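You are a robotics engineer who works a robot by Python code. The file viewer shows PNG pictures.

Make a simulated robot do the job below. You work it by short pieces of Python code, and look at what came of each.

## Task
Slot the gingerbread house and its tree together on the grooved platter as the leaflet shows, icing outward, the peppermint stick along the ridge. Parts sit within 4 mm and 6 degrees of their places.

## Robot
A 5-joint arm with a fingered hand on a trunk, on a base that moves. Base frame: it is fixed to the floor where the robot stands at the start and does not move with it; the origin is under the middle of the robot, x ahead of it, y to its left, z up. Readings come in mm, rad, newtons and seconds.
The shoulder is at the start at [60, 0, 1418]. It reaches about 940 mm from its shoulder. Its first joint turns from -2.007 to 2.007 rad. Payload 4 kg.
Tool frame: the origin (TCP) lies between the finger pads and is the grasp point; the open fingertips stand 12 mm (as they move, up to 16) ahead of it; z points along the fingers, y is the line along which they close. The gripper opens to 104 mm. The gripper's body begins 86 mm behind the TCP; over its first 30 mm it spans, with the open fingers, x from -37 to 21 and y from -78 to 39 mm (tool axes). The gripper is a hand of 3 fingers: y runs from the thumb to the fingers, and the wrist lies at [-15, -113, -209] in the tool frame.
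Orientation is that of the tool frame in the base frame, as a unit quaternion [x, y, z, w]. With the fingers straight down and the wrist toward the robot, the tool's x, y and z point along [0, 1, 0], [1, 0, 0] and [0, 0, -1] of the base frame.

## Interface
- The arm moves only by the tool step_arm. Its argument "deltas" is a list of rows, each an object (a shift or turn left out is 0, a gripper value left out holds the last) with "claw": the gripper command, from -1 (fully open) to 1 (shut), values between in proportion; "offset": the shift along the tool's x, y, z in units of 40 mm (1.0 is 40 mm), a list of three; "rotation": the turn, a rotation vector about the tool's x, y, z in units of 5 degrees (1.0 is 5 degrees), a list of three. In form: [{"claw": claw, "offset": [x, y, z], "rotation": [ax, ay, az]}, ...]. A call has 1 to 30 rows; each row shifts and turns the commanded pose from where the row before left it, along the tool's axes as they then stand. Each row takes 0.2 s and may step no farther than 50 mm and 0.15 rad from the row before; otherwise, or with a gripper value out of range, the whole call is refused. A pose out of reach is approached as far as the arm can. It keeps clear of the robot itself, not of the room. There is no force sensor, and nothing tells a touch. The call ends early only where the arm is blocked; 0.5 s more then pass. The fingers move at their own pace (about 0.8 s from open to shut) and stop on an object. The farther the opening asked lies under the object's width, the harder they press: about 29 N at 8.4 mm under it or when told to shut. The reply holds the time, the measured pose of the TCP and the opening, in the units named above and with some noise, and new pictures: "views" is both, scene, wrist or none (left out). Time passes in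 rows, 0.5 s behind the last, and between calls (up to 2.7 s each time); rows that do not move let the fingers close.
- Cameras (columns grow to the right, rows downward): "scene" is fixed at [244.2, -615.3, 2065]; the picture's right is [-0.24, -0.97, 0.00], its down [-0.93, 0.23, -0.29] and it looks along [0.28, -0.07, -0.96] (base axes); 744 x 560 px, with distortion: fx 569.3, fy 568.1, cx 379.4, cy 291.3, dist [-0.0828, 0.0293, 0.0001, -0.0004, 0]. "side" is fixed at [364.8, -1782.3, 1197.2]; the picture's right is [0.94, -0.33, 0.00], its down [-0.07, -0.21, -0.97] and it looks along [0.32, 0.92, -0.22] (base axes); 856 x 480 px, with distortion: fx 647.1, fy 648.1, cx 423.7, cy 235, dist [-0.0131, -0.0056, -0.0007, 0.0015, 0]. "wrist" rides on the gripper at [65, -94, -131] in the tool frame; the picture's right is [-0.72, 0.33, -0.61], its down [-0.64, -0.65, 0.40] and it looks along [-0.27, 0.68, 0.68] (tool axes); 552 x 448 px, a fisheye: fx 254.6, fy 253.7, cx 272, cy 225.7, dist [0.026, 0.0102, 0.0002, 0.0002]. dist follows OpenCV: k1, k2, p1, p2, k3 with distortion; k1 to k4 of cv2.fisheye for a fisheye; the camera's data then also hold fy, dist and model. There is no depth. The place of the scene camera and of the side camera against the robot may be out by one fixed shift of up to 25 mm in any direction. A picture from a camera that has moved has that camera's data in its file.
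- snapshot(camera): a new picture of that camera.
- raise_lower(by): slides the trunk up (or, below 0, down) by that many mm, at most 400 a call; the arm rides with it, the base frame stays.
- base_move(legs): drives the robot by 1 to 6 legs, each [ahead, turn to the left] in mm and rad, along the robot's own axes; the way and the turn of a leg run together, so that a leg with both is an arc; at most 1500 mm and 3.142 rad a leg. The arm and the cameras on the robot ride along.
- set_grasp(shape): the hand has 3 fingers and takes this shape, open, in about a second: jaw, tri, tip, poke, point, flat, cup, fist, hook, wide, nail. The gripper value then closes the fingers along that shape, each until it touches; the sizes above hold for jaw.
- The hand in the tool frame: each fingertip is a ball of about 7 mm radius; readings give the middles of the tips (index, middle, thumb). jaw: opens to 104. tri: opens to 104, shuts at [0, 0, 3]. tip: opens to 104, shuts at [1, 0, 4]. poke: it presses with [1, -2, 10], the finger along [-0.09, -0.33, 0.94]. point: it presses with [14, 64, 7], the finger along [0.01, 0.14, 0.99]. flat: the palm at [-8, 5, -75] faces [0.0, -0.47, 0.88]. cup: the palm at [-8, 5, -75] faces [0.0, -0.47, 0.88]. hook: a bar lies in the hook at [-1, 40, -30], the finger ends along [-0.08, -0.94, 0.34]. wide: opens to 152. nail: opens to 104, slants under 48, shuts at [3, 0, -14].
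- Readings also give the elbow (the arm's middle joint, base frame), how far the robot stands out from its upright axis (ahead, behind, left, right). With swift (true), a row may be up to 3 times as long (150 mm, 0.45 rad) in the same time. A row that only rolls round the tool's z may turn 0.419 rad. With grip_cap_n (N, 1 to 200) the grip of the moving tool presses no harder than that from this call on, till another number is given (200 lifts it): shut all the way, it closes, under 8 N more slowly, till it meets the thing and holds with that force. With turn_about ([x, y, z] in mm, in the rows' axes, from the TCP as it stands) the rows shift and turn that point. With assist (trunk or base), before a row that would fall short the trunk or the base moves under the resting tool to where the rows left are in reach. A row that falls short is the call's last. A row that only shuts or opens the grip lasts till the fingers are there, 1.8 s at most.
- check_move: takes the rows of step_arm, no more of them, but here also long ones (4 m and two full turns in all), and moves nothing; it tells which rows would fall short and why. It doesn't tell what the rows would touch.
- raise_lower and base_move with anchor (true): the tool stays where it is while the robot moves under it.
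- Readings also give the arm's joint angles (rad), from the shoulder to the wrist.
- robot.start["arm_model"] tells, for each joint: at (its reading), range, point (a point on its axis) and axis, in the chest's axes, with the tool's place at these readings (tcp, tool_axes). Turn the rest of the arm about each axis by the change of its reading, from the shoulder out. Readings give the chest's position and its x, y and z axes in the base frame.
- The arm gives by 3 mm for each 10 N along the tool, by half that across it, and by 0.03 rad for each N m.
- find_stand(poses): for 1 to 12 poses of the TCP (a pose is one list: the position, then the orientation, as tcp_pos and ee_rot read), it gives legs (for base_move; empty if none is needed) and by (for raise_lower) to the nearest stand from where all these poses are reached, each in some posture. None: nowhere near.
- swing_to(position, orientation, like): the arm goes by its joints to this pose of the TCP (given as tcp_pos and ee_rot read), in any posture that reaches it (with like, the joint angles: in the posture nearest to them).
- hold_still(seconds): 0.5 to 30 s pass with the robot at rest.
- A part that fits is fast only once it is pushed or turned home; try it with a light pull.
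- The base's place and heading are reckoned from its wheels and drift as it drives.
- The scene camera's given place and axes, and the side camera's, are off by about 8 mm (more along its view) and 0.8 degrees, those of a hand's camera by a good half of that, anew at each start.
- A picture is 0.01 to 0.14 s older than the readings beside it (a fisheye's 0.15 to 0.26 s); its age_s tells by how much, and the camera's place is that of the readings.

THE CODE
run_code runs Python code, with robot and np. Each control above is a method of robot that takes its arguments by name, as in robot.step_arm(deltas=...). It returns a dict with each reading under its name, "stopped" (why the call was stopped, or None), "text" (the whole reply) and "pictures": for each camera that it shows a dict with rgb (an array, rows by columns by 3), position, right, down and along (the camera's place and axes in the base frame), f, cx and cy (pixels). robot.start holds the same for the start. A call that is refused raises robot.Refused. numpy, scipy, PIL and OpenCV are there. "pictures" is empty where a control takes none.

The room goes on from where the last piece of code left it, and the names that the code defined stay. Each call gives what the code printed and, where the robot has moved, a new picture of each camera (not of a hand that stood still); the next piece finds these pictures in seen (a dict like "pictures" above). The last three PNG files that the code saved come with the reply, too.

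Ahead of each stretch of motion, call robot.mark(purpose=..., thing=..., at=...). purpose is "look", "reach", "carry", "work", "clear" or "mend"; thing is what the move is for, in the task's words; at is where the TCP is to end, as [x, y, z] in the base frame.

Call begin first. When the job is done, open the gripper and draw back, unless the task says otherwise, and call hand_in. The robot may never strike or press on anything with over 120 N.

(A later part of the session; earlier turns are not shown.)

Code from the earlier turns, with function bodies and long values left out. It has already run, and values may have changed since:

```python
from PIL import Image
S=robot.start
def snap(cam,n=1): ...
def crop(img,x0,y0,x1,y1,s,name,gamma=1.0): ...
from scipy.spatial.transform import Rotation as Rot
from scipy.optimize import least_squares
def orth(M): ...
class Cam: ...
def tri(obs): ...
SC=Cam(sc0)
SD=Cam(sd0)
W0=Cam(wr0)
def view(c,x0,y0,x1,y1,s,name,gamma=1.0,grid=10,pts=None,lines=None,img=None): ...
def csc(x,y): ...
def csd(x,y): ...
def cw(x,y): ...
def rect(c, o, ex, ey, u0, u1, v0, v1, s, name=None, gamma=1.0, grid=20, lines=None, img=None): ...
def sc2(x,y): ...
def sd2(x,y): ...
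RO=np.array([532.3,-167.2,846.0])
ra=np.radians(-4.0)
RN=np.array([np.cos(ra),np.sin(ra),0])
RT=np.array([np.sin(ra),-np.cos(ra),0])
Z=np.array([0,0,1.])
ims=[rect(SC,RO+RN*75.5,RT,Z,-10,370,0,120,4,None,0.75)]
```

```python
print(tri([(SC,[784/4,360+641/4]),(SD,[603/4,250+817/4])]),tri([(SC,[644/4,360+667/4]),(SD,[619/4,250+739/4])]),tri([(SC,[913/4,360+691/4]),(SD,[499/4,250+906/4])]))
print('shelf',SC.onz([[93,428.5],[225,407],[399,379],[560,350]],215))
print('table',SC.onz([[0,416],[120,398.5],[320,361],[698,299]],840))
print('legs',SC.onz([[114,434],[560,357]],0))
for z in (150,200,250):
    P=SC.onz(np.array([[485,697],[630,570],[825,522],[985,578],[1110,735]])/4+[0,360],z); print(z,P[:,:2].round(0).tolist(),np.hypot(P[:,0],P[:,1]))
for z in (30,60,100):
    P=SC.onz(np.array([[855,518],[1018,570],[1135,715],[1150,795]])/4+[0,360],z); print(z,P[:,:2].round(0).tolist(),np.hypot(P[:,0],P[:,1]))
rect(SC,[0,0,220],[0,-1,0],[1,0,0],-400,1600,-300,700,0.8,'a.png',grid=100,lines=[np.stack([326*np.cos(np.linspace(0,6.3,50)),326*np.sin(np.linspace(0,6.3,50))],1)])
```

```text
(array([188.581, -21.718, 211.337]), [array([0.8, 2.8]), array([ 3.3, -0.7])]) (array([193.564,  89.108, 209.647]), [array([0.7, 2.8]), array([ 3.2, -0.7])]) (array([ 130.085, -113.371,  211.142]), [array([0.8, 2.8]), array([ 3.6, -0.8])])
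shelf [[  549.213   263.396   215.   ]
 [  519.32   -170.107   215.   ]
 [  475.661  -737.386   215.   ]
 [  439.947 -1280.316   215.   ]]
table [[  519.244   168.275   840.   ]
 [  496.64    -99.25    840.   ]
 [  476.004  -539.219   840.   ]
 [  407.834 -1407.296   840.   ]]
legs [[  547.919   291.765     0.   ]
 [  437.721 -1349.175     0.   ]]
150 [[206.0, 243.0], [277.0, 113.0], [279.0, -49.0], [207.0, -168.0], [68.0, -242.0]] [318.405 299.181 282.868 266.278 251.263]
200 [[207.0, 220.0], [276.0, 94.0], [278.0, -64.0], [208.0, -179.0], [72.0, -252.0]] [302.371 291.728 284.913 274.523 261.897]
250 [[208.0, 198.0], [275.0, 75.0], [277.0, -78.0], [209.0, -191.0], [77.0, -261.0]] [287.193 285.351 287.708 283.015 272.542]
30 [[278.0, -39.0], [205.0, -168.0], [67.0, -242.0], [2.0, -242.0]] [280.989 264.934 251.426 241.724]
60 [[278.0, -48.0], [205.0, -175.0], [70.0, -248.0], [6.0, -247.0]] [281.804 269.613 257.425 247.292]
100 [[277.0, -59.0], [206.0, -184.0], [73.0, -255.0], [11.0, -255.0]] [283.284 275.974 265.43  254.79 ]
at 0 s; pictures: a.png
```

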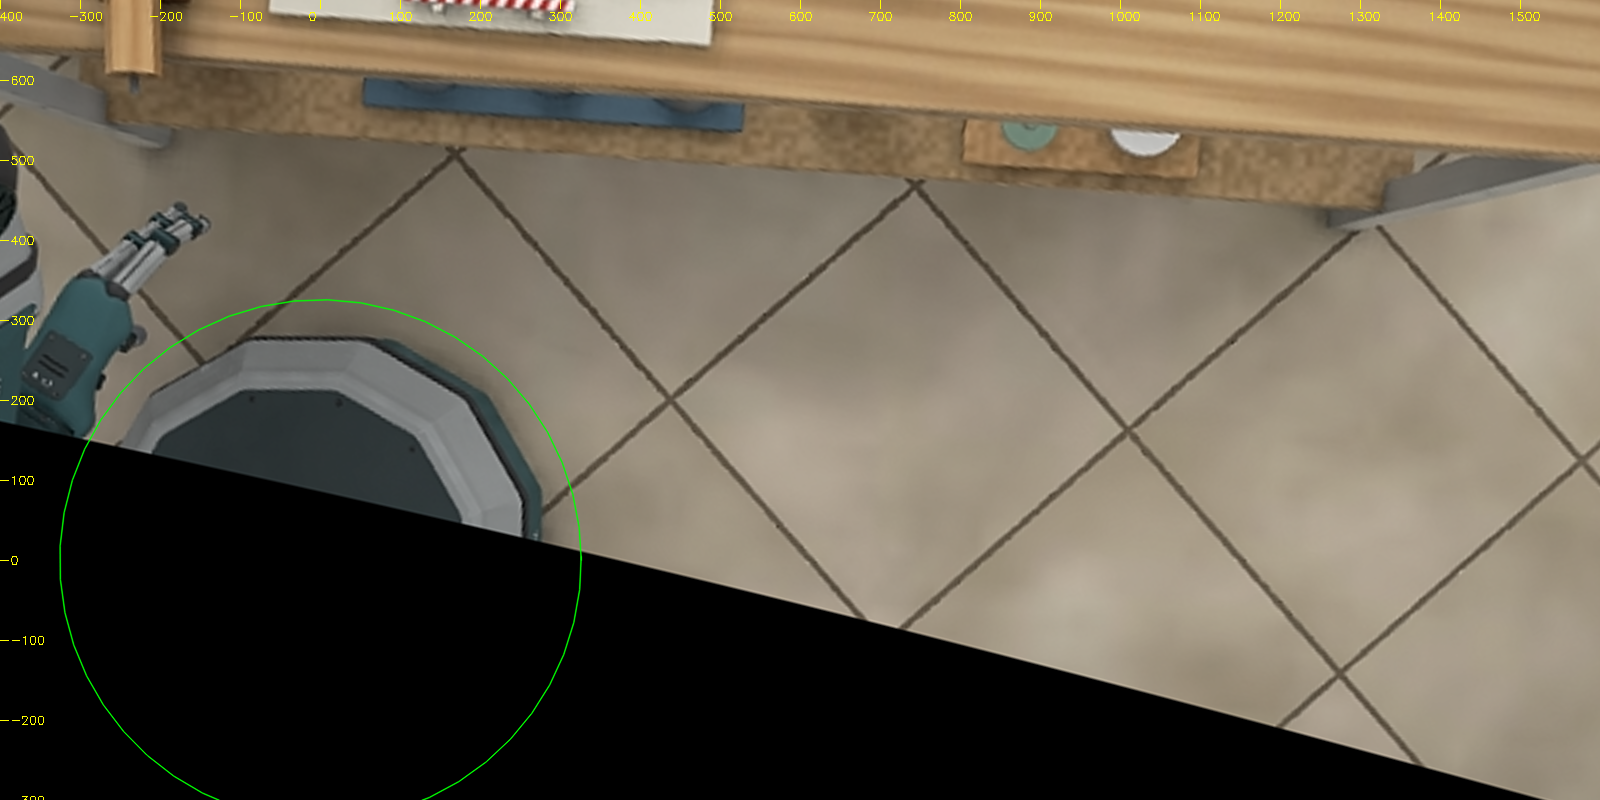

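```python
AM=S['arm_model']; Q0=np.array(AM['at']); JP=np.array(AM['point']); JA=np.array(AM['axis']); JR=np.array(AM['range'])
TC0=np.array(AM['tcp']); TR0=orth(np.array(AM['tool_axes']).T)
def T(R=np.eye(3),p=(0,0,0)):
    M=np.eye(4); M[:3,:3]=R; M[:3,3]=p; return M
def inv(M): return T(M[:3,:3].T,-M[:3,:3].T@M[:3,3])
def rv(v): return Rot.from_rotvec(np.array(v,float)).as_matrix()
def Rz(a): return rv([0,0,a])
def ap(M,P): return np.asarray(P,float)@M[:3,:3].T+M[:3,3]
IDX=[0,1,3,5,6]
def fk(q5,full=False):
    M=np.eye(4); fr=[]
    for i,q in zip(IDX,q5):
        a=JA[i]/np.linalg.norm(JA[i]); R=rv(a*(q-Q0[i])); M=M@T(R,JP[i]-R@JP[i]); fr.append(M)
    E=M@T(TR0,TC0)
    return (E,ap(fr[2],JP[3]),ap(fr[3],JP[5])) if full else E
WT=TR0.T@(JP[5]-TC0); AT=TR0.T@JA[6]; AT/=np.linalg.norm(AT); print('wrist in tool',WT,'roll axis',AT)
def pose(r): return T(Rot.from_quat(r['ee_rot']).as_matrix(),r['tcp_pos'])
def q5(r): return np.array(r['joint angles'])[IDX]
E0=pose(S)
print('cam in tool',inv(E0)@T(W0.R,W0.pos))
def rowsto(A,B,claw=None):
    D=inv(A)@B; d={'offset':(D[:3,3]/40).tolist(),'rotation':(Rot.from_matrix(D[:3,:3]).as_rotvec()/np.radians(5)).tolist()}
    if claw is not None: d['claw']=float(claw)
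    return d
CH=T(np.eye(3),[0,0,1418])
A=CH@fk(q5(S)); print(A-E0)
B=CH@fk(q5(S)+[0.05,-0.05,0,0,0.05])
print(robot.check_move(deltas=[rowsto(A,B)]))
for d in (0.3,0.6,1,2,4,8):
    print(d,robot.check_move(deltas=[rowsto(A,T(Rz(np.radians(d))@A[:3,:3],A[:3,3]))])['text'])
```

```text
wrist in tool [ -15.106 -113.485 -209.196] roll axis [0.    0.602 0.799]
cam in tool [[  -0.719   -0.641   -0.271   65.789]
 [   0.325   -0.654    0.683  -94.023]
 [  -0.615    0.403    0.678 -130.855]
 [   0.       0.       0.       1.   ]]
[[ 0.001 -0.002  0.001  0.739]
 [-0.001 -0.001 -0.001 -0.228]
 [ 0.     0.002  0.001  0.954]
 [ 0.     0.     0.     0.   ]]
{'stopped': None, 'text': 'every row is in reach\nfingertips at the last pose, as now bent (base frame): [[366.0, -190.0, 999.0], [357.0, -204.0, 997.0], [285.0, -129.0, 939.0]]', 'every row is in reach': '', 'fingertips at the last pose, as now bent (base frame)': [[366.0, -190.0, 999.0], [357.0, -204.0, 997.0], [285.0, -129.0, 939.0]], 'pictures': {}}
0.3 every row is in reach
fingertips at the last pose, as now bent (base frame): [[357.0, -162.0, 981.0], [349.0, -177.0, 979.0], [268.0, -108.0, 926.0]]
0.6 every row is in reach
fingertips at the last pose, as now bent (base frame): [[357.0, -162.0, 981.0], [349.0, -177.0, 979.0], [268.0, -108.0, 926.0]]
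1 every row is in reach
fingertips at the last pose, as now bent (base frame): [[357.0, -161.0, 981.0], [349.0, -177.0, 979.0], [268.0, -109.0, 926.0]]
2 every row is in reach
fingertips at the last pose, as now bent (base frame): [[357.0, -161.0, 981.0], [350.0, -176.0, 979.0], [267.0, -109.0, 926.0]]
4 would fall short: row 1 (row 1: joint 4 at its end (1 is at the shoulder); short by 1.0 mm and 0.07 rad; no clear posture reaches the last pose from here; with assist the robot looks for a place from which the rows are in reach)
fingertips at the last pose, as now bent (base frame): [[358.0, -159.0, 981.0], [351.0, -174.0, 979.0], [267.0, -111.0, 926.0]]
8 would fall short: row 1 (row 1: joint 4 at its end (1 is at the shoulder); short by 1.0 mm and 0.14 rad; no clear posture reaches the last pose from here; it does with the base -100.0 mm ahead and 0.0 to the left; with assist the robot looks for a place from which the rows are in reach)
fingertips at the last pose, as now bent (base frame): [[360.0, -156.0, 981.0], [354.0, -172.0, 979.0], [265.0, -114.0, 926.0]]
at 0 s; pictures: scene, wrist, side
```

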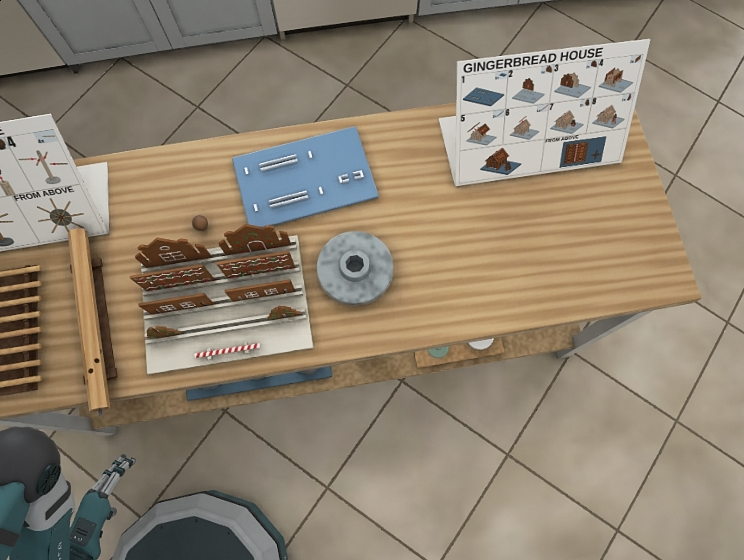

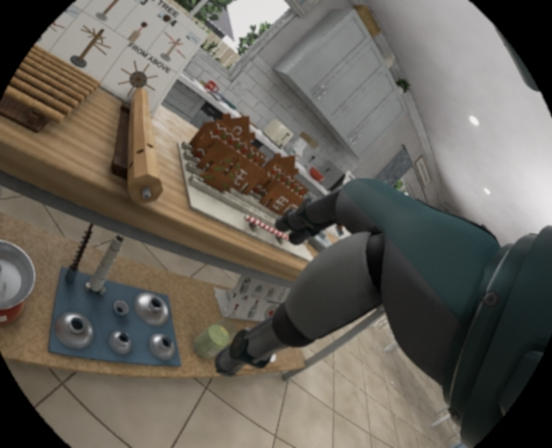

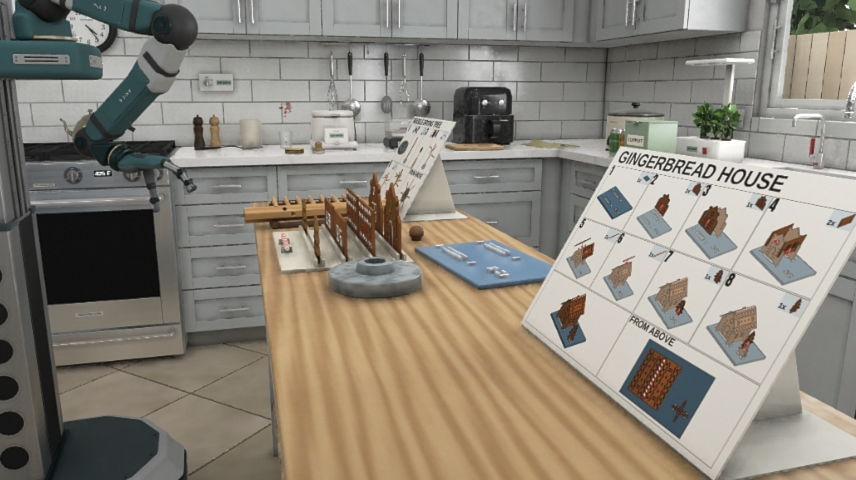

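```python
tips=ap(E0,S['fingertips'])
a=view(SC,95,440,150,525,9,None,0.7,10,pts=tips)
b=view(SD,135,150,210,235,9,None,0.7,10,pts=tips)
Image.fromarray(np.hstack([a,b])).save('a.png')
view(W0,200,190,330,390,5,'b.png',0.6,10,pts=tips)
print(SC.proj(tips),SD.proj(tips),W0.proj(tips))
```

```text
[[129.315 456.207]
 [138.093 458.917]
 [119.873 509.113]] [[195.734 181.085]
 [192.019 182.622]
 [159.052 202.476]] [[284.751 216.484]
 [298.73  229.411]
 [231.663 354.31 ]]
at 0 s; pictures: a.png, b.png
```

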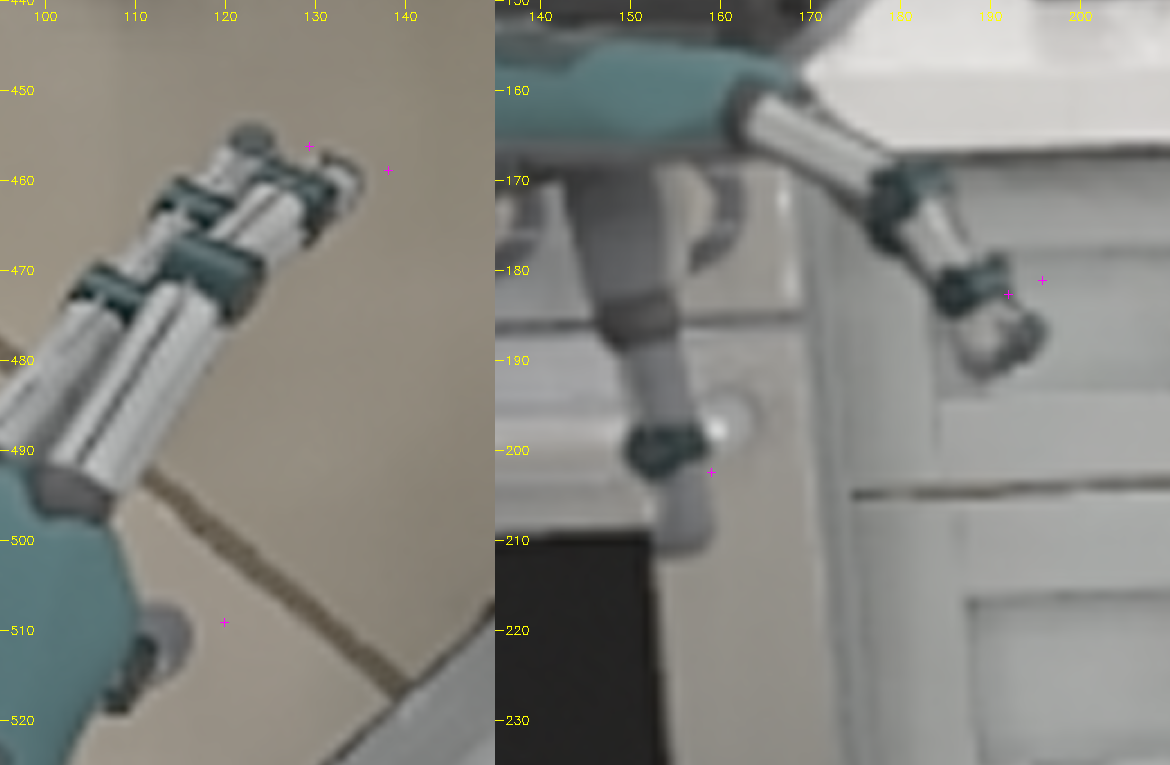

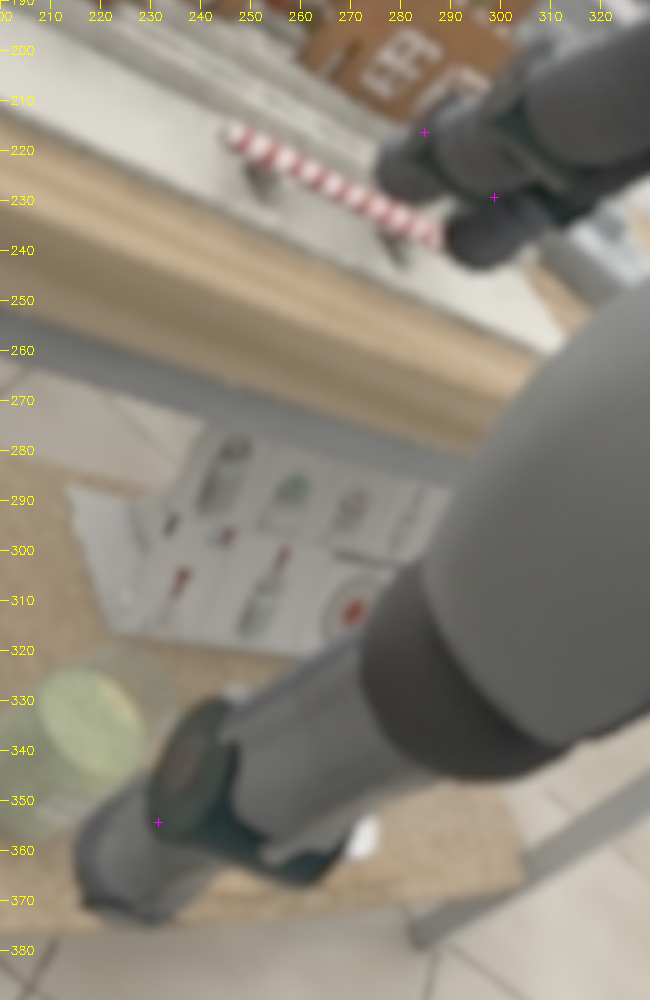

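```python
def pert(c,x): return c.copy(c.pos+x[:3],rv(x[3:6]/100)@c.R)
OBS=dict(
 platNR=[('c',csc(1293,430)),('d',csd(1218,657))],
 platFL=[('c',csc(562,242)),('d',csd(1285,425))],
 rackNL=[('c',csc(137,1320)),('d',csd(190,385)),('w',cw(250,885))],
 rackNR=[('c',csc(965,1186)),('d',csd(232,577))],
 apexB=[('c',csc(186,645)),('d',csd(700,88)),('w',cw(710,175))],
 apexF=[('c',csc(634,575)),('d',csd(783,140)),('w',cw(1078,487))],
 ball=[('c',csc(400,565)),('d',csd(907,388))],
 stickL=[('c',csc(378,1228)),('d',csd(243,400)),('w',cw(690,975))],
 stickR=[('c',csc(698,1176)),('d',csd(260,467))],
 standtop=[('c',csc(1174,768)),('d',csd(702,527))],
 TL=[('c',sc2(103,188)),('d',sd2(440,25))],BL=[('c',sc2(97,938)),('d',sd2(45,735))],
 s1=[('c',[784/4,360+641/4]),('d',[603/4,250+817/4])],s2=[('c',[644/4,360+667/4]),('d',[619/4,250+739/4])],s3=[('c',[913/4,360+691/4]),('d',[499/4,250+906/4])],
 b1=[('c',[186.5,399.8]),('w',[48.5,351])],b2=[('c',[331.5,376.5]),('w',[180.5,365])],
 f1=[('c',[225,410]),('w',[62,383.7])],
 pin=[('c',[100,414]),('w',[146.5,194])],
)
KN=[('c',tips[0],[123,456.2]),('c',tips[1],[132,460.5]),('c',tips[2],[112.8,511]),('d',tips[0],[193.5,187.3]),('d',tips[1],[189.5,189]),('d',tips[2],[156,208.6]),('w',tips[0],[282.8,223.8]),('w',tips[1],[296,236.8]),('w',tips[2],[227,363])]
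names=list(OBS); C0={'c':SC,'d':SD,'w':W0}
X0=np.array([tri([(C0[k],uv) for k,uv in OBS[n]])[0] for n in names])
def cams(x): return {'c':pert(SC,x[3:9]+np.r_[x[:3],0,0,0]),'d':pert(SD,x[9:15]+np.r_[x[:3],0,0,0]),'w':pert(W0,x[15:21])}
def res(x):
    C=cams(x); X=dict(zip(names,x[21:].reshape(-1,3))); r=[x[:3]/14,x[3:6]/6,x[6:9]/0.9,x[9:12]/6,x[12:15]/0.9,x[15:18]/3.5,x[18:21]/0.5]
    for n in names:
        for k,uv in OBS[n]: r.append((C[k].proj(X[n])-uv)/0.6)
    for k,P,uv in KN: r.append((C[k].proj(P)-uv)/(1.5 if k=='w' else 0.6))
    r.append([(X['platNR'][2]-X['platFL'][2])/1,(X['rackNL'][2]-X['rackNR'][2])/1,(X['apexB'][2]-X['apexF'][2])/1,X['f1'][2]/2,(X['b1'][2]-X['b2'][2])/2,(X['s1'][1]+X['s2'][1]-0)*0])
    return np.concatenate(r)
o=least_squares(res,np.r_[np.zeros(21),X0.ravel()],loss='soft_l1')
print(o.cost,o.x[:21]); C=cams(o.x); X=dict(zip(names,o.x[21:].reshape(-1,3)))
for n in names: print(n,X[n],[np.round(C[k].proj(X[n])-uv,1) for k,uv in OBS[n]])
for k,P,uv in KN: print(k,C[k].proj(P)-uv)
SC1,SD1,W01=C['c'],C['d'],C['w']
print('shelf',SC1.onz([[93,428.5],[225,407],[399,379],[560,350]],X['b1'][2]-5))
print('table',SC1.onz([[0,416],[120,398.5],[698,299]],X['rackNL'][2]-4))
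```

```text
13.103589294447099 [ 0.798 10.712  6.64   0.828 -4.123 -0.655 -1.701 -0.024  0.348 -0.679  8.818  1.833  0.221 -0.724 -0.273  2.425  1.431  5.107 -0.812  0.231  0.147]
platNR [ 821.39  -764.921  871.148] [array([0.1, 0.2]), array([ 0.1, -0.4])]
platFL [ 997.49  -448.376  871.601] [array([-0.1,  0.3]), array([0.3, 0.3])]
rackNL [ 531.291 -188.403  868.435] [array([-0.1, -0.5]), array([-0.3, -0.1]), array([-0. ,  0.2])]
rackNR [ 506.821 -544.648  868.421] [array([0. , 0.1]), array([ 0.1, -0. ])]
apexB [ 761.795 -292.998 1016.975] [array([ 0.4, -0.1]), array([-0.3,  0.2]), array([-0.2, -0.5])]
apexF [ 749.779 -472.738 1016.893] [array([-0.1,  0. ]), array([0.1, 0.2]), array([ 0.4, -0.1])]
ball [ 845.671 -351.818  879.543] [array([-0. , -0.1]), array([-0.1,  0.1])]
stickL [ 543.009 -300.183  884.639] [array([ 0.1, -0.3]), array([-0.3, -0.4]), array([-0.2,  0.2])]
stickR [ 533.14  -436.128  884.654] [array([0. , 0.2]), array([ 0.2, -0.1])]
standtop [ 658.765 -672.027  907.644] [array([-0. , -0.2]), array([-0.1,  0.1])]
TL [ 956.134 -955.797 1127.873] [array([-0. ,  0.1]), array([ 0., -0.])]
BL [ 807.898 -949.619  867.376] [array([ 0. , -0.2]), array([-0.1,  0.1])]
s1 [198.173 -60.591 255.843] [array([0. , 0.1]), array([ 0.1, -0. ])]
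s2 [203.021  46.654 254.339] [array([0., 0.]), array([ 0., -0.])]
s3 [ 141.436 -149.522  255.51 ] [array([0. , 0.1]), array([ 0.1, -0. ])]
b1 [571.397 -75.739 211.898] [array([ 0.3, -0.1]), array([-0.3,  0.1])]
b2 [ 540.625 -548.22   211.481] [array([-0.6, -0.5]), array([0.7, 0.6])]
f1 [ 539.903 -144.378   -0.195] [array([-0. ,  0.3]), array([ 0.1, -0.3])]
pin [462.106 -92.44  897.3  ] [array([0.1, 0. ]), array([-0. , -0.1])]
c [-0.048  1.558]
c [-0.233  0.012]
c [ 0.016 -0.208]
d [-0.069  0.085]
d [ 0.159 -0.031]
d [0.118 0.103]
w [-0.753  0.192]
w [-0.08 -0.04]
w [ 1.028 -0.952]
shelf [[  548.192   239.215   206.898]
 [  520.901  -192.561   206.898]
 [  480.279  -762.796   206.898]
 [  447.158 -1314.134   206.898]]
table [[  511.525   135.419   864.435]
 [  491.306  -123.548   864.435]
 [  411.886 -1417.654   864.435]]
at 0 s; pictures: none, as the robot has not moved
```

```python
def Ry(a): return rv([0,a,0])
def Rx(a): return rv([a,0,0])
D2R=np.pi/180
R00=(Rz(-Q0[0])@Ry(Q0[1]+Q0[3]+Q0[5])@Rz(Q0[6])).T@TR0
print(R00, R00@AT)
def wrap(a): return (a+np.pi)%(2*np.pi)-np.pi
def ori(psi,th,rho): return Rz(psi)@Ry(th)@Rz(rho)@R00
def poseof(p,th,rho,sh):
    v=Ry(th)@Rz(rho)@R00@(-WT); d=np.array(p[:2])-np.array(sh[:2])
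    psi=np.arctan2(d[1],d[0])-np.arcsin(v[1]/np.hypot(*d))
    return T(ori(psi,th,rho),p)
def params(E,sh):
    w=ap(E,WT); psi=np.arctan2(w[1]-sh[1],w[0]-sh[0]); M=Rz(-psi)@E[:3,:3]@R00.T
    th=np.arctan2(M[0,2],M[2,2])%(2*np.pi); off=np.arcsin(M[1,2]); M2=Ry(th).T@M
    rho=np.arctan2(M2[1,0]-M2[0,1],M2[0,0]+M2[1,1]); return psi,th,rho,off
_e=JP[3]-JP[1]; _f=JP[5]-JP[3]; _r=np.array([np.cos(Q0[0]),-np.sin(Q0[0]),0])
L1=np.linalg.norm(_e); L2=np.linalg.norm(_f); A1=np.arctan2(_e@_r,_e[2])-Q0[1]; A2=np.arctan2(_f@_r,_f[2])%(2*np.pi)-Q0[1]-Q0[3]
def shoulder(B,h): return np.array([B[0]+60*np.cos(B[2]),B[1]+60*np.sin(B[2]),h])
def ik(E,B,h):
    sh=shoulder(B,h); psi,th,rho,off=params(E,sh); w=ap(E,WT)-sh; r=np.hypot(w[0],w[1]); d=np.hypot(r,w[2])
    dd=min(d,L1+L2-1e-6); a=np.arctan2(r,w[2]); a1=a-np.arccos((L1**2+dd**2-L2**2)/(2*L1*dd)); a2=a+np.arccos((L2**2+dd**2-L1**2)/(2*L2*dd))
    q2=a1-A1; q4=a2-A2-q2
    return np.array([wrap(B[2]-psi),q2,q4,th-q2-q4,rho]),d,off
print(ik(E0,[0,0,0],1418),q5(S),L1+L2)
# frames: X away from the robot, Y left, Z up
a=np.arctan2(*(X['rackNL']-X['rackNR'])[[0,1]]); RACK=T(Rz(-a),X['rackNL']); print('rack yaw',-a/D2R)
g=SC1.onz(SC.proj([[966,-462,852],[971.5,-620,852],[864.5,-468,852],[871,-625.5,852],[889,-676.5,852],[891.5,-729,852]]),875); print(g)
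yaw=np.arctan2(*((g[1]+g[3]-g[0]-g[2])[[0,1]]*[1,-1])); HOUSE=T(Rz(yaw),np.r_[g[:4].mean(0)[:2],871.3]); print('house yaw',yaw/D2R,HOUSE[:3,3],ap(inv(HOUSE),g))
pp=SC1.onz(SC.proj([RO+[0,0,14]+RT*u+RN*v for u,v in [(14,243),(167,243),(196,241.5),(348,241.5),(13,187),(170,187),(194,186),(350,186),(18,131.5),(162,131.5),(202,130),(343,130),(9,76),(84,76),(276,74),(351,74),(110,22.5),(253,22)]]),882)
print(ap(inv(RACK),pp))
TN=np.array([np.cos(-3.7*D2R),np.sin(-3.7*D2R)]); EDGE=501*TN[0]   # table edge: p.TN = EDGE ; shelf 31 farther
```

```text
[[-0.    -0.799  0.602]
 [ 1.    -0.     0.   ]
 [-0.     0.602  0.799]] [0. 0. 1.]
(array([ 0.568,  1.686,  2.327, -2.01 ,  0.052]), np.float64(343.89915022321446), np.float64(0.007011597171797741)) [ 0.562  1.684  2.328 -2.011  0.056] 698.094232292817
rack yaw -3.9294234569458935
[[ 955.957 -475.695  875.   ]
 [ 963.498 -631.194  875.   ]
 [ 856.13  -481.938  875.   ]
 [ 864.431 -636.965  875.   ]
 [ 882.818 -687.256  875.   ]
 [ 885.937 -739.157  875.   ]]
house yaw 2.920449412960104 [ 910.004 -556.448  871.3  ] [[  50.008   78.307    3.7  ]
 [  49.616  -77.374    3.7  ]
 [ -50.008   77.158    3.7  ]
 [ -49.616  -78.09     3.7  ]
 [ -33.815 -129.253    3.7  ]
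 [ -33.344 -181.246    3.7  ]]
[[ 234.446  -13.306   13.565]
 [ 235.834 -162.812   13.565]
 [ 234.622 -191.225   13.565]
 [ 236.005 -340.511   13.565]
 [ 179.464  -12.483   13.565]
 [ 180.768 -165.892   13.565]
 [ 179.984 -189.405   13.565]
 [ 181.284 -342.61    13.565]
 [ 125.028  -17.508   13.565]
 [ 126.113 -158.2     13.565]
 [ 124.939 -197.385   13.565]
 [ 126.005 -335.852   13.565]
 [  70.495   -8.884   13.565]
 [  71.003  -82.067   13.565]
 [  70.337 -270.123   13.565]
 [  70.846 -343.856   13.565]
 [  18.61  -107.612   13.565]
 [  18.983 -247.67    13.565]]
at 0 s; pictures: none, as the robot has not moved
```

```python
def grasp(phi,y,z,rev=False):
    ty=np.array([-1. if rev else 1.,0,0]); tz=np.array([0,np.sin(phi*D2R),-np.cos(phi*D2R)])
    return T(np.stack([np.cross(ty,tz),ty,tz],1),[0,y,z])
INRACK=dict(gB=(238.3,-88),gF=(238.3,-266),rA=(183.4,-89),rB=(183.4,-266),wA=(128.5,-88),wB=(128.5,-266.6),tA=(73.7,-45.5),tB=(73.7,-307))
def inrack(n): return RACK@T(p=[*INRACK[n],0])
s45=np.sqrt(.5)
TGT=dict(gB=T(Rz(np.pi),[50,0,0]),gF=T(p=[-50,0,0]),wL=T(Rz(-np.pi/2),[0,55,0]),wR=T(Rz(np.pi/2),[0,-55,0]),
 rL=T(Rz(-np.pi/2)@Ry(np.pi/4),[0,106*s45+3*s45,150-106*s45+3*s45]),rR=T(Rz(np.pi/2)@Ry(np.pi/4),[0,-106*s45-3*s45,150-106*s45+3*s45]),
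 tA=T(p=[-33.5,-155,0]),tL=T(Rz(-np.pi/2),[-33.5,-155,0]),tR=T(Rz(np.pi/2),[-33.5,-155,0]))
def line(E):
    w=ap(E,WT); a=E[:3,:3]@AT; d=a[:2]/np.linalg.norm(a[:2])
    if d@TN<0: d=-d
    return w,d
def info(E,nsh=-260):
    w,d=line(E); r=(w[:2]@TN-EDGE-nsh)/(d@TN); sh=w[:2]-r*d; psi,th,rho,off=params(E,sh)
    return 'psi %5.1f th %5.1f roll %6.1f reach %4.0f wrist z %4.0f shoulder %4.0f %5.0f'%(psi/D2R,th/D2R,rho/D2R,r,w[2],*sh)
for a,b,gs in [('gB','gB',[(-10,0,122,True),(10,0,122,True),(-15,0,122,True)]),('gF','gF',[(0,0,122),(-10,0,122),(10,0,122)]),
  ('wB','wL',[(70,-60,60),(80,-61,60),(90,-61,60)]),('wA','wR',[(-70,60,60),(-80,61,60),(-90,61,60)]),
  ('rB','rL',[(30,-65,85),(45,-65,70),(60,-65,60),(80,-65,55)]),('rA','rR',[(-30,65,85),(-45,65,70),(-60,65,60),(-80,65,55)]),
  ('rA','rL',[(30,-65,85),(45,-65,70)]),('rB','rR',[(-30,65,85),(-45,65,70)]),
  ('tA','tA',[(0,0,50),(-20,0,50)]),('tB','tL',[(50,-14,45),(60,-14,45),(70,-14,45)]),('tB','tR',[(-50,14,45),(-70,14,45)])]:
    for g in gs:
        G=grasp(*g); print(a,b,g,'\n   pick ',info(inrack(a)@G),'\n   place',info(HOUSE@TGT[b]@G))
```

```text
gB gB (-10, 0, 122, True) 
   pick  psi   9.1 th 218.1 roll -163.7 reach  671 wrist z 1194 shoulder  218  -355 
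   place psi  15.9 th 141.9 roll   16.3 reach  687 wrist z 1197 shoulder  189  -799
gB gB (10, 0, 122, True) 
   pick  psi -16.9 th 218.1 roll  163.7 reach  671 wrist z 1199 shoulder  232  -126 
   place psi -10.1 th 141.9 roll  -16.3 reach  642 wrist z 1202 shoulder  213  -426
gB gB (-15, 0, 122, True) 
   pick  psi  15.0 th 219.5 roll -156.0 reach  691 wrist z 1189 shoulder  214  -411 
   place psi  21.9 th 140.5 roll   24.0 reach  719 wrist z 1191 shoulder  182  -896
gF gF (0, 0, 122) 
   pick  psi  -3.9 th 143.0 roll    0.0 reach  426 wrist z 1200 shoulder  211  -448 
   place psi   2.9 th 143.0 roll    0.0 reach  547 wrist z 1202 shoulder  201  -608
gF gF (-10, 0, 122) 
   pick  psi -16.9 th 141.9 roll  -16.3 reach  438 wrist z 1199 shoulder  220  -314 
   place psi -10.1 th 141.9 roll  -16.3 reach  543 wrist z 1202 shoulder  211  -449
gF gF (10, 0, 122) 
   pick  psi   9.1 th 141.9 roll   16.3 reach  437 wrist z 1194 shoulder  203  -582 
   place psi  15.9 th 141.9 roll   16.3 reach  581 wrist z 1197 shoulder  190  -775
wB wL (70, -60, 60) 
   pick  psi  47.3 th 105.9 roll   77.6 reach  501 wrist z  986 shoulder  170 -1085 
   place psi -35.8 th 105.9 roll   77.6 reach  501 wrist z  989 shoulder  233  -108
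wB wL (80, -61, 60) 
   pick  psi  48.7 th  98.0 roll   83.9 reach  516 wrist z  950 shoulder  169 -1112 
   place psi -34.5 th  98.0 roll   83.9 reach  485 wrist z  953 shoulder  232  -127
wB wL (90, -61, 60) 
   pick  psi  49.1 th  90.0 roll   90.0 reach  521 wrist z  913 shoulder  168 -1119 
   place psi -34.1 th  90.0 roll   90.0 reach  482 wrist z  916 shoulder  232  -132
wA wR (-70, 60, 60) 
   pick  psi -55.2 th 105.8 roll  -77.6 reach  511 wrist z 1014 shoulder  266   393 
   place psi  41.6 th 105.8 roll  -77.6 reach  674 wrist z 1017 shoulder  164 -1185
wA wR (-80, 61, 60) 
   pick  psi -56.5 th  98.0 roll  -83.9 reach  526 wrist z  980 shoulder  268   425 
   place psi  40.3 th  98.0 roll  -83.9 reach  641 wrist z  983 shoulder  166 -1153
wA wR (-90, 61, 60) 
   pick  psi -56.9 th  90.0 roll  -90.0 reach  531 wrist z  944 shoulder  269   438 
   place psi  39.9 th  90.0 roll  -90.0 reach  629 wrist z  946 shoulder  167 -1142
rB rL (30, -65, 85) 
   pick  psi  29.6 th 133.8 roll   43.8 reach  443 wrist z 1127 shoulder  185  -860 
   place psi  12.0 th 156.2 roll  119.0 reach  546 wrist z 1212 shoulder  195  -704
rB rL (45, -65, 70) 
   pick  psi  39.3 th 124.4 roll   59.0 reach  506 wrist z 1076 shoulder  176 -1002 
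   place psi   0.3 th 145.6 roll  117.8 reach  482 wrist z 1175 shoulder  204  -559
rB rL (60, -65, 60) 
   pick  psi  45.0 th 113.5 roll   70.8 reach  561 wrist z 1020 shoulder  169 -1109 
   place psi  -8.8 th 135.1 roll  119.9 reach  448 wrist z 1136 shoulder  211  -451
rB rL (80, -65, 55) 
   pick  psi  48.7 th  98.0 roll   83.9 reach  606 wrist z  945 shoulder  164 -1186 
   place psi -19.7 th 121.6 roll  125.2 reach  437 wrist z 1083 shoulder  220  -320
rA rR (-30, 65, 85) 
   pick  psi -37.5 th 133.8 roll  -43.8 reach  448 wrist z 1142 shoulder  250   147 
   place psi  -6.1 th 156.2 roll -119.0 reach  545 wrist z 1222 shoulder  210  -470
rA rR (-45, 65, 70) 
   pick  psi -47.1 th 124.4 roll  -59.0 reach  513 wrist z 1097 shoulder  260   296 
   place psi   5.6 th 145.6 roll -117.8 reach  509 wrist z 1190 shoulder  201  -612
rA rR (-60, 65, 60) 
   pick  psi -52.9 th 113.5 roll  -70.8 reach  571 wrist z 1046 shoulder  267   411 
   place psi  14.6 th 135.1 roll -119.9 reach  496 wrist z 1154 shoulder  194  -725
rA rR (-80, 65, 55) 
   pick  psi -56.5 th  98.0 roll  -83.9 reach  617 wrist z  975 shoulder  273   500 
   place psi  25.5 th 121.6 roll -125.2 reach  512 wrist z 1104 shoulder  184  -873
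rA rL (30, -65, 85) 
   pick  psi  29.6 th 133.8 roll   43.8 reach  444 wrist z 1127 shoulder  196  -684 
   place psi  12.0 th 156.2 roll  119.0 reach  546 wrist z 1212 shoulder  195  -704
rA rL (45, -65, 70) 
   pick  psi  39.3 th 124.4 roll   59.0 reach  507 wrist z 1076 shoulder  187  -826 
   place psi   0.3 th 145.6 roll  117.8 reach  482 wrist z 1175 shoulder  204  -559
rB rR (-30, 65, 85) 
   pick  psi -37.5 th 133.8 roll  -43.8 reach  447 wrist z 1142 shoulder  239   -30 
   place psi  -6.1 th 156.2 roll -119.0 reach  545 wrist z 1222 shoulder  210  -470
rB rR (-45, 65, 70) 
   pick  psi -47.1 th 124.4 roll  -59.0 reach  512 wrist z 1097 shoulder  248   118 
   place psi   5.6 th 145.6 roll -117.8 reach  509 wrist z 1190 shoulder  201  -612
tA tA (0, 0, 50) 
   pick  psi  -3.9 th 143.0 roll    0.0 reach  262 wrist z 1128 shoulder  226  -228 
   place psi   2.9 th 143.0 roll    0.0 reach  582 wrist z 1130 shoulder  191  -764
tA tA (-20, 0, 50) 
   pick  psi -28.3 th 138.6 roll  -31.2 reach  289 wrist z 1120 shoulder  238   -37 
   place psi -21.5 th 138.6 roll  -31.2 reach  598 wrist z 1123 shoulder  212  -442
tB tL (50, -14, 45) 
   pick  psi  41.5 th 120.9 roll   63.2 reach  370 wrist z 1036 shoulder  181  -921 
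   place psi -41.6 th 120.9 roll   63.2 reach  625 wrist z 1039 shoulder  228  -194
tB tL (60, -14, 45) 
   pick  psi  45.0 th 113.5 roll   70.8 reach  395 wrist z 1005 shoulder  177  -974 
   place psi -38.1 th 113.5 roll   70.8 reach  575 wrist z 1008 shoulder  224  -255
tB tL (70, -14, 45) 
   pick  psi  47.3 th 105.9 roll   77.6 reach  414 wrist z  971 shoulder  175 -1012 
   place psi -35.8 th 105.9 roll   77.6 reach  545 wrist z  974 shoulder  222  -292
tB tR (-50, 14, 45) 
   pick  psi -49.4 th 120.9 roll  -63.2 reach  375 wrist z 1059 shoulder  238   -43 
   place psi  47.4 th 120.9 roll  -63.2 reach  858 wrist z 1062 shoulder  146 -1467
tB tR (-70, 14, 45) 
   pick  psi -55.2 th 105.8 roll  -77.6 reach  421 wrist z  999 shoulder  244    59 
   place psi  41.6 th 105.8 roll  -77.6 reach  708 wrist z 1002 shoulder  156 -1307
at 0 s; pictures: none, as the robot has not moved
```

```python
LOG=[]; SHOTS=[]
CUR=S
def rec(r,tag=''):
    global CUR
    CUR=r; LOG.append((tag,{k:v for k,v in r.items() if k not in('pictures','text')}))
    E=pose(r)
    print(tag,'t',r['time'],'stop',r['stopped'],'tcp',r['tcp_pos'],'w',r['grip_width'],'q',q5(r),'base',r['robot x, y, heading'],'chest',r['chest position'])
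    return r
def shot(tag,cams=('wrist','scene','side'),n=3):
    d={'tag':tag,'r':LOG[-1][1] if LOG else S,'E':pose(CUR),'i':len(LOG)}
    for c in cams: d[c]=Cam(snap(c,n)[0])
    SHOTS.append(d); return d
SHOTS.append({'tag':'start','r':{k:v for k,v in S.items() if k!='pictures'},'E':E0,'i':0,'wrist':W0,'scene':SC,'side':SD})
def chest_from(r):
    # chest pose that fits the TCP reading and the joint angles
    E=pose(r); F=fk(q5(r)); M=E[:3,:3]@F[:3,:3].T; h=np.arctan2(M[1,0]-M[0,1],M[0,0]+M[1,1]); p=E[:3,3]-Rz(h)@F[:3,3]
    return p,h
def sh_now(r=None):
    r=r or CUR; E=pose(r); q=q5(r); F=fk(q); p,h=chest_from(r)
    return p+Rz(h)@np.array([60,0,0])
def claw_for(w): return float(np.clip(1-2*w/104,-1,1))
from scipy.interpolate import PchipInterpolator
def plan(way,sh,E=None,vmax=34,wmax=0.125,ease=True):
    # way: list of (p,th,rho); smooth path through them on the arm's 5-joint manifold
    E=pose(CUR) if E is None else E
    a=E[:3,:3]@AT; psi,th,rho,off=params(E,sh)
    K=np.array([np.r_[E[:3,3],th,rho]]+[np.r_[p,t,r] for p,t,r in way])
    seg=np.maximum(np.linalg.norm(np.diff(K[:,:3],axis=0),axis=1)/vmax,np.linalg.norm(np.diff(K[:,3:],axis=0),axis=1)/wmax)+1e-6
    f=PchipInterpolator(np.r_[0,np.cumsum(seg)],K); ts=np.linspace(0,seg.sum(),400); P=[poseof(k[:3],k[3],k[4],sh) for k in f(ts)]
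    ds=[max(np.linalg.norm(b[:3,3]-a[:3,3])/vmax,Rot.from_matrix(a[:3,:3].T@b[:3,:3]).magnitude()/wmax) for a,b in zip(P,P[1:])]
    s=np.r_[0,np.cumsum(ds)]; n=max(1,int(np.ceil(s[-1]+(1.0 if ease else 0))))
    w=np.ones(n)
    if ease and n>=3: w[0]=w[-1]=0.5
    u=np.cumsum(w)/w.sum()*s[-1]
    return [poseof(k[:3],k[3],k[4],sh) for k in f(np.interp(u,s,ts))]
def mkrows(P,E=None,claw=None):
    A=pose(CUR) if E is None else E; rows=[]
    for i,B in enumerate(P):
        c=None if claw is None else (claw[i] if hasattr(claw,'__len__') else claw)
        rows.append(rowsto(A,B,c)); A=B
    return rows
def run(rows,tag='',**kw):
    for i in range(0,len(rows),30):
        r=rec(robot.step_arm(deltas=rows[i:i+30],**kw),tag)
        if r['stopped']: print(r['text']); break
    return r
sh=np.array([60,0,1418.])
p1=np.array([60+345*np.cos(-8*D2R),345*np.sin(-8*D2R),1110])
P=plan([(p1,140*D2R,0.1)],sh); rows=mkrows(P,claw=np.linspace(-1,claw_for(50),len(P)))
print(len(P),[ik(E,[0,0,0],1418)[0].round(2).tolist() for E in P])
print(robot.check_move(deltas=rows)['text'])
robot.mark(purpose='reach',thing='back gable of the gingerbread house',at=[762,-293,995])
r=run(rows,'up'); print(r['text']); print(inv(P[-1])@pose(r))
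s1=shot('up')
```

```text
7 [[0.53, 1.62, 2.38, -1.96, 0.06], [0.46, 1.46, 2.48, -1.83, 0.06], [0.39, 1.29, 2.57, -1.67, 0.07], [0.33, 1.1, 2.62, -1.47, 0.08], [0.27, 0.91, 2.66, -1.23, 0.09], [0.22, 0.72, 2.66, -0.97, 0.1], [0.19, 0.64, 2.65, -0.84, 0.1]]
would fall short: row 3, 4, 5, 6, 7 (row 3: joint 3 at its end (1 is at the shoulder); short by 3.0 mm and 0.0 rad; the last pose is in reach with the trunk moved by -700.0 mm; with assist the robot looks for a place from which the rows are in reach)
fingertips at the last pose, as now bent (base frame): [[460.0, -58.0, 1111.0], [456.0, -74.0, 1109.0], [346.0, -32.0, 1106.0]]
up t 1.2 stop None tcp [348.0, -100.8, 1018.4] w 90.0 q [ 0.396  1.299  2.562 -1.677  0.07 ] base [-1.1, 3.3, 0.005] chest [1.3, 0.9, 1416.6]
time: 1.2
tcp_pos: [348.0, -100.8, 1018.4]
ee_rot: [0.835, 0.527, 0.108, 0.116]
grip_width: 90.0
shape: jaw
fingertips: [[5.1, 48.1, 5.9], [-10.5, 51.4, 3.6], [0.0, -47.6, 4.5]]
joint angles: [0.396, 1.299, 0.0, 2.562, 0.0, -1.677, 0.07]
elbow: [370.4, -131.0, 1473.8]
out of reach, approached as far as the arm can: row 3 (row 3: joint 3 at its end (1 is at the shoulder); short by 4.0 mm and 0.0 rad)
joints allow a turn about the tool's z of: [0.0, 0.0]
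trunk travel left (down, up): [-931.0, 59.0]
robot x, y, heading: [-1.1, 3.3, 0.005]
stands out: [454.0, 286.0, 326.0, 326.0]
chest position: [1.3, 0.9, 1416.6]
chest axes: [[1.0, 0.0, -0.0001], [0.0, 1.0, 0.0003], [0.0001, -0.0003, 1.0]]
[[  0.986  -0.154  -0.057 -70.938]
 [  0.164   0.95    0.265 -41.905]
 [  0.013  -0.271   0.962  85.242]
 [  0.      0.      0.      1.   ]]
at 1 s; pictures: scene, wrist, side
```

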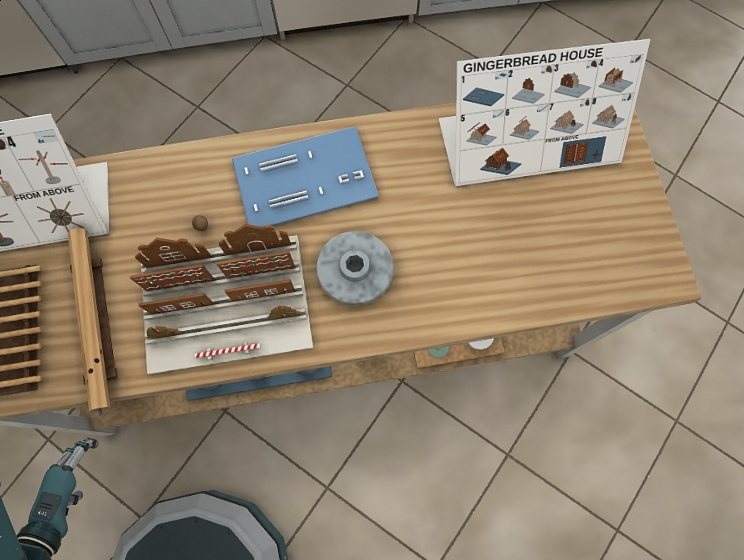

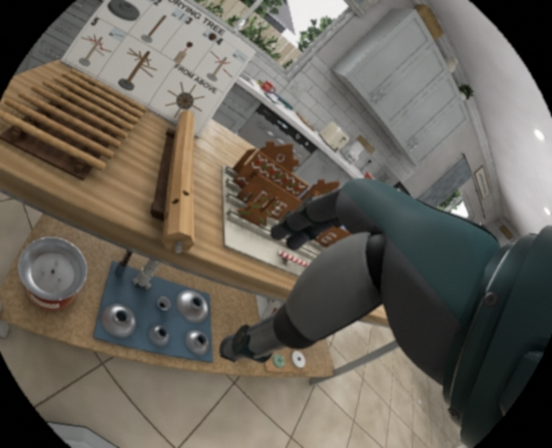

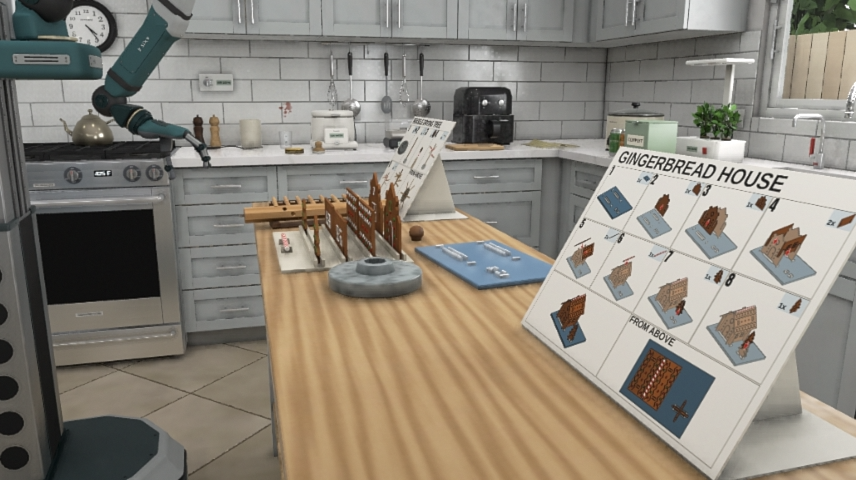

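```python
LIM=JR[IDX]
def base_now(r=None):
    r=r or CUR; c=r['chest position']; ax=np.array(r['chest axes']); return np.array([c[0],c[1],np.arctan2(ax[0,1],ax[0,0])]),c[2]
def feasible(P,B=None,h=None,verbose=True):
    if B is None: B,h=base_now()
    Qs=[ik(E,B,h) for E in P]; q=np.array([a[0] for a in Qs]); d=max(a[1] for a in Qs)
    m=np.minimum(q-LIM[:,0],LIM[:,1]-q).min(0)
    if verbose: print('rows',len(P),'joint margins',m.round(2),'max wrist dist %.0f'%d,'off %.2f deg'%(max(abs(a[2]) for a in Qs)/D2R))
    return d<694 and m.min()>0.003
def go(P,tag,claw=None,check=True,**kw):
    assert feasible(P),'joint limit'
    rows=mkrows(P,claw=claw)
    if check and len(rows)<=30:
        t=robot.check_move(deltas=rows)['text']; assert t.startswith('every row'),t
    r=run(rows,tag,**kw)
    if 'out of reach' in r['text']: print(r['text'])
    D=inv(P[-1])@pose(r); print('  miss (tool axes) mm',D[:3,3],'deg',Rot.from_matrix(D[:3,:3]).as_rotvec()/D2R)
    return r
B,h=base_now(); sh=shoulder(B,h)
p1=np.array([60+430*np.cos(-8*D2R),430*np.sin(-8*D2R),1100])
P=plan([(p1,140*D2R,0.1)],sh)
r=go(P,'up2',claw=np.linspace(claw_for(85),claw_for(46),len(P))); print(r['fingertips'])
s1=shot('up2')
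for s in SHOTS:
    E=s['E']; F=T(orth(np.array(s['r']['chest axes']).T),s['r']['chest position'])@fk(q5(s['r'])); D=inv(F)@E
    print(D[:3,3],Rot.from_matrix(D[:3,:3]).as_rotvec(),(inv(E)@T(s['wrist'].R,s['wrist'].pos))[:3].ravel())
```

```text
rows 6 joint margins [ 1.59  1.01 -0.01  0.42  2.9 ] max wrist dist 324 off 0.00 deg
Traceback (most recent call last):
  File "code16", line 23, in <module>
    r=go(P,'up2',claw=np.linspace(claw_for(85),claw_for(46),len(P))); print(r['fingertips'])
  File "code16", line 12, in go
    assert feasible(P),'joint limit'
           ~~~~~~~~^^^
AssertionError: joint limit
at 1 s; pictures: none, as the robot has not moved
```

```python
P=plan([(np.array([420,-85,1045]),130*D2R,0.08),(p1,140*D2R,0.1)],sh)
r=go(P,'up2',claw=np.linspace(claw_for(85),claw_for(46),len(P))); print(r['fingertips'])
s1=shot('up2')
for s in SHOTS:
    E=s['E']; F=T(orth(np.array(s['r']['chest axes']).T),s['r']['chest position'])@fk(q5(s['r'])); D=inv(F)@E
    print(D[:3,3],Rot.from_matrix(D[:3,:3]).as_rotvec(),(inv(E)@T(s['wrist'].R,s['wrist'].pos))[:3].ravel())
```

```text
rows 6 joint margins [1.58 1.01 0.01 0.41 2.9 ] max wrist dist 324 off 0.00 deg
up2 t 2.9 stop None tcp [485.6, -61.8, 1099.7] w 48.5 q [ 0.185  0.7    2.391 -0.649  0.101] base [-1.1, 3.3, 0.005] chest [1.3, 1.2, 1416.6]
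  miss (tool axes) mm [-1.96   0.29   0.189] deg [-0.008  0.043  0.093]
[[6.2, 29.8, 4.1], [-10.6, 29.8, 3.9], [-0.7, -31.6, 2.9]]
[-1.94  -0.643 -0.966] [ 0.002  0.    -0.002] [  -0.719   -0.641   -0.271   65.789    0.325   -0.654    0.683  -94.023   -0.615    0.403    0.678 -130.855]
[-0.764  0.119 -1.511] [-0.003  0.001 -0.001] [  -0.719   -0.641   -0.268   65.159    0.327   -0.654    0.683  -93.454   -0.613    0.403    0.68  -131.353]
[-2.281  0.604 -1.7  ] [0.001 0.    0.001] [  -0.719   -0.642   -0.268   66.563    0.326   -0.651    0.685  -95.266   -0.614    0.406    0.677 -131.249]
at 3 s; pictures: scene, wrist, side
```

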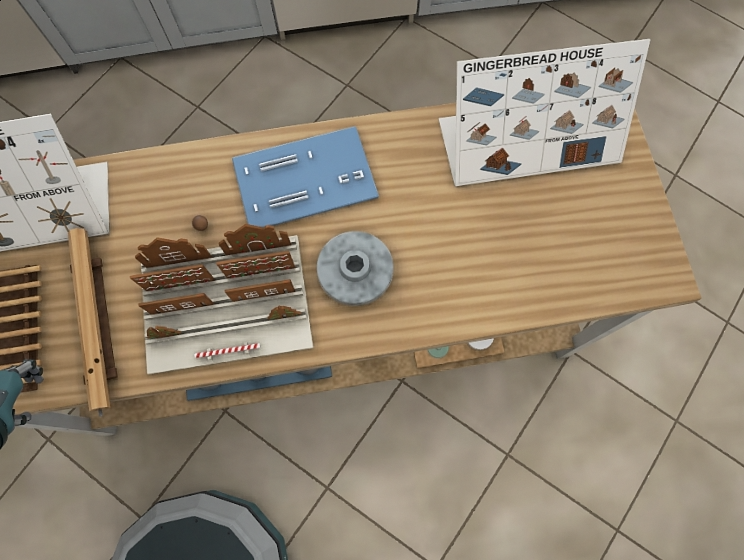

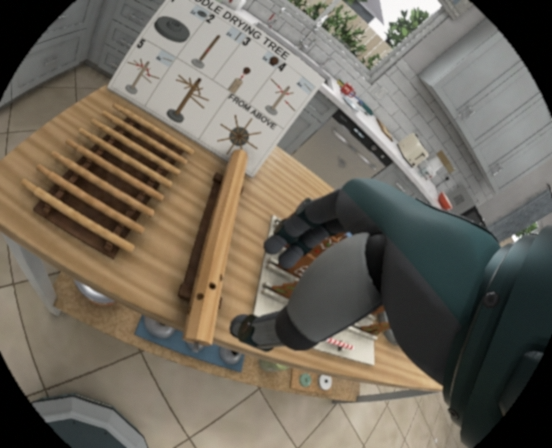

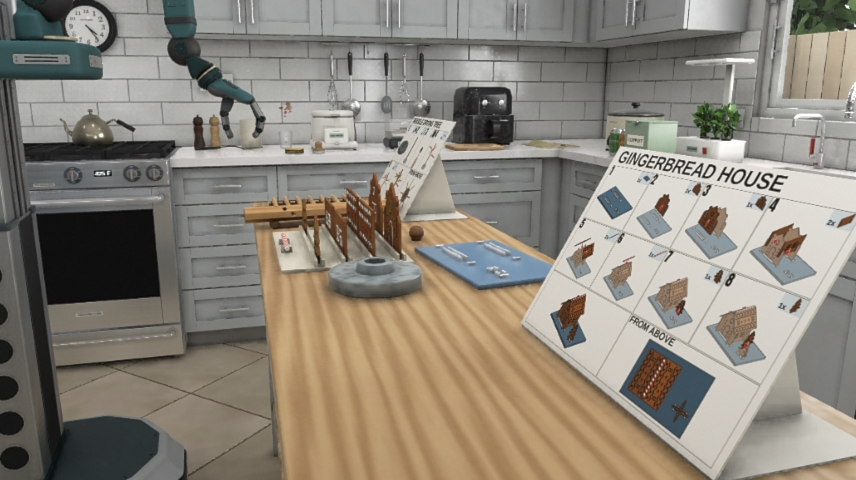

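```python
def drive_pose(B,legs,n=1):
    out=[]; x,y,a=B
    for d,t in legs:
        for i in range(n):
            dd,tt=d/n,t/n; c=dd*np.sinc(tt/2/np.pi); x+=c*np.cos(a+tt/2); y+=c*np.sin(a+tt/2); a+=tt; out.append([x,y,a])
    return np.array(out)
def stand(E,head,nc):
    # base centre with heading head, nc mm from the table edge (negative: in front), shoulder on the arm line of pose E
    w,d=line(E); hv=np.array([np.cos(head),np.sin(head)]); nsh=nc+60*hv@TN
    r=(w[:2]@TN-EDGE-nsh)/(d@TN); return np.r_[w[:2]-r*d-60*hv,head]
def biarc(B0,B1,guess):
    def f(x):
        e=drive_pose(B0,x.reshape(-1,2))[-1]-B1
        return np.r_[e[:2],e[2]*500,0.01*(x[0::2]-guess[0::2]),1*(x[1::2]-guess[1::2])]
    guess=np.array(guess,float).ravel(); x=least_squares(f,guess).x; return x.reshape(-1,2)
G_gB=grasp(10,0,122,True); Epick=inrack('gB')@G_gB
B1=stand(Epick,-12*D2R,-296); print(B1,ik(Epick,B1,1418))
legs=biarc(np.zeros(3),B1,[[140,-1],[140,0.8]]); print(legs)
pp=drive_pose(np.zeros(3),legs,5); print(np.c_[pp,pp[:,:2]@TN-EDGE])
r=rec(robot.base_move(legs=[legs[0].tolist()]),'drive1a'); print(r['text'])
s2=shot('drive1a')
view(s2['scene'],60,380,400,560,4,'a.png',0.8,20)
```

```text
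[ 196.558 -120.985   -0.209] (array([0.086, 1.578, 0.625, 1.605, 2.857]), np.float64(683.4804440802551), np.float64(5.982339130337295e-05))
[[119.935  -0.998]
 [119.176   0.789]]
[[  23.828   -2.387   -0.2   -476.023]
 [  46.709   -9.452   -0.399 -452.734]
 [  67.735  -20.915   -0.599 -431.012]
 [  86.069  -36.32    -0.799 -411.722]
 [ 100.984  -55.056   -0.998 -395.629]
 [ 115.42   -73.991   -0.841 -380.001]
 [ 132.652  -90.422   -0.683 -361.745]
 [ 152.252 -103.943   -0.525 -341.314]
 [ 173.732 -114.216   -0.367 -319.215]
 [ 196.56  -120.986   -0.209 -295.998]]
drive1a t 6.1 stop None tcp [307.3, -498.2, 1099.1] w 46.2 q [ 0.185  0.702  2.391 -0.654  0.101] base [99.7, -54.1, -1.015] chest [101.1, -55.1, 1418.0]
time: 6.1
tcp_pos: [307.3, -498.2, 1099.1]
ee_rot: [0.988, 0.148, 0.037, 0.021]
grip_width: 46.2
shape: jaw
fingertips: [[5.4, 29.2, 4.0], [-10.6, 29.8, 3.9], [-0.1, -30.9, 3.2]]
joint angles: [0.185, 0.702, 0.0, 2.391, 0.0, -0.654, 0.101]
elbow: [221.6, -336.6, 1653.2]
trunk travel left (down, up): [-931.0, 59.0]
robot x, y, heading: [99.7, -54.1, -1.015]
stands out: [545.0, 286.0, 326.0, 326.0]
chest position: [101.1, -55.1, 1418.0]
chest axes: [[0.5317, -0.8469, -0.0002], [0.8469, 0.5317, 0.0], [0.0001, -0.0002, 1.0]]
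at 6 s; pictures: scene, wrist, side, a.png
```

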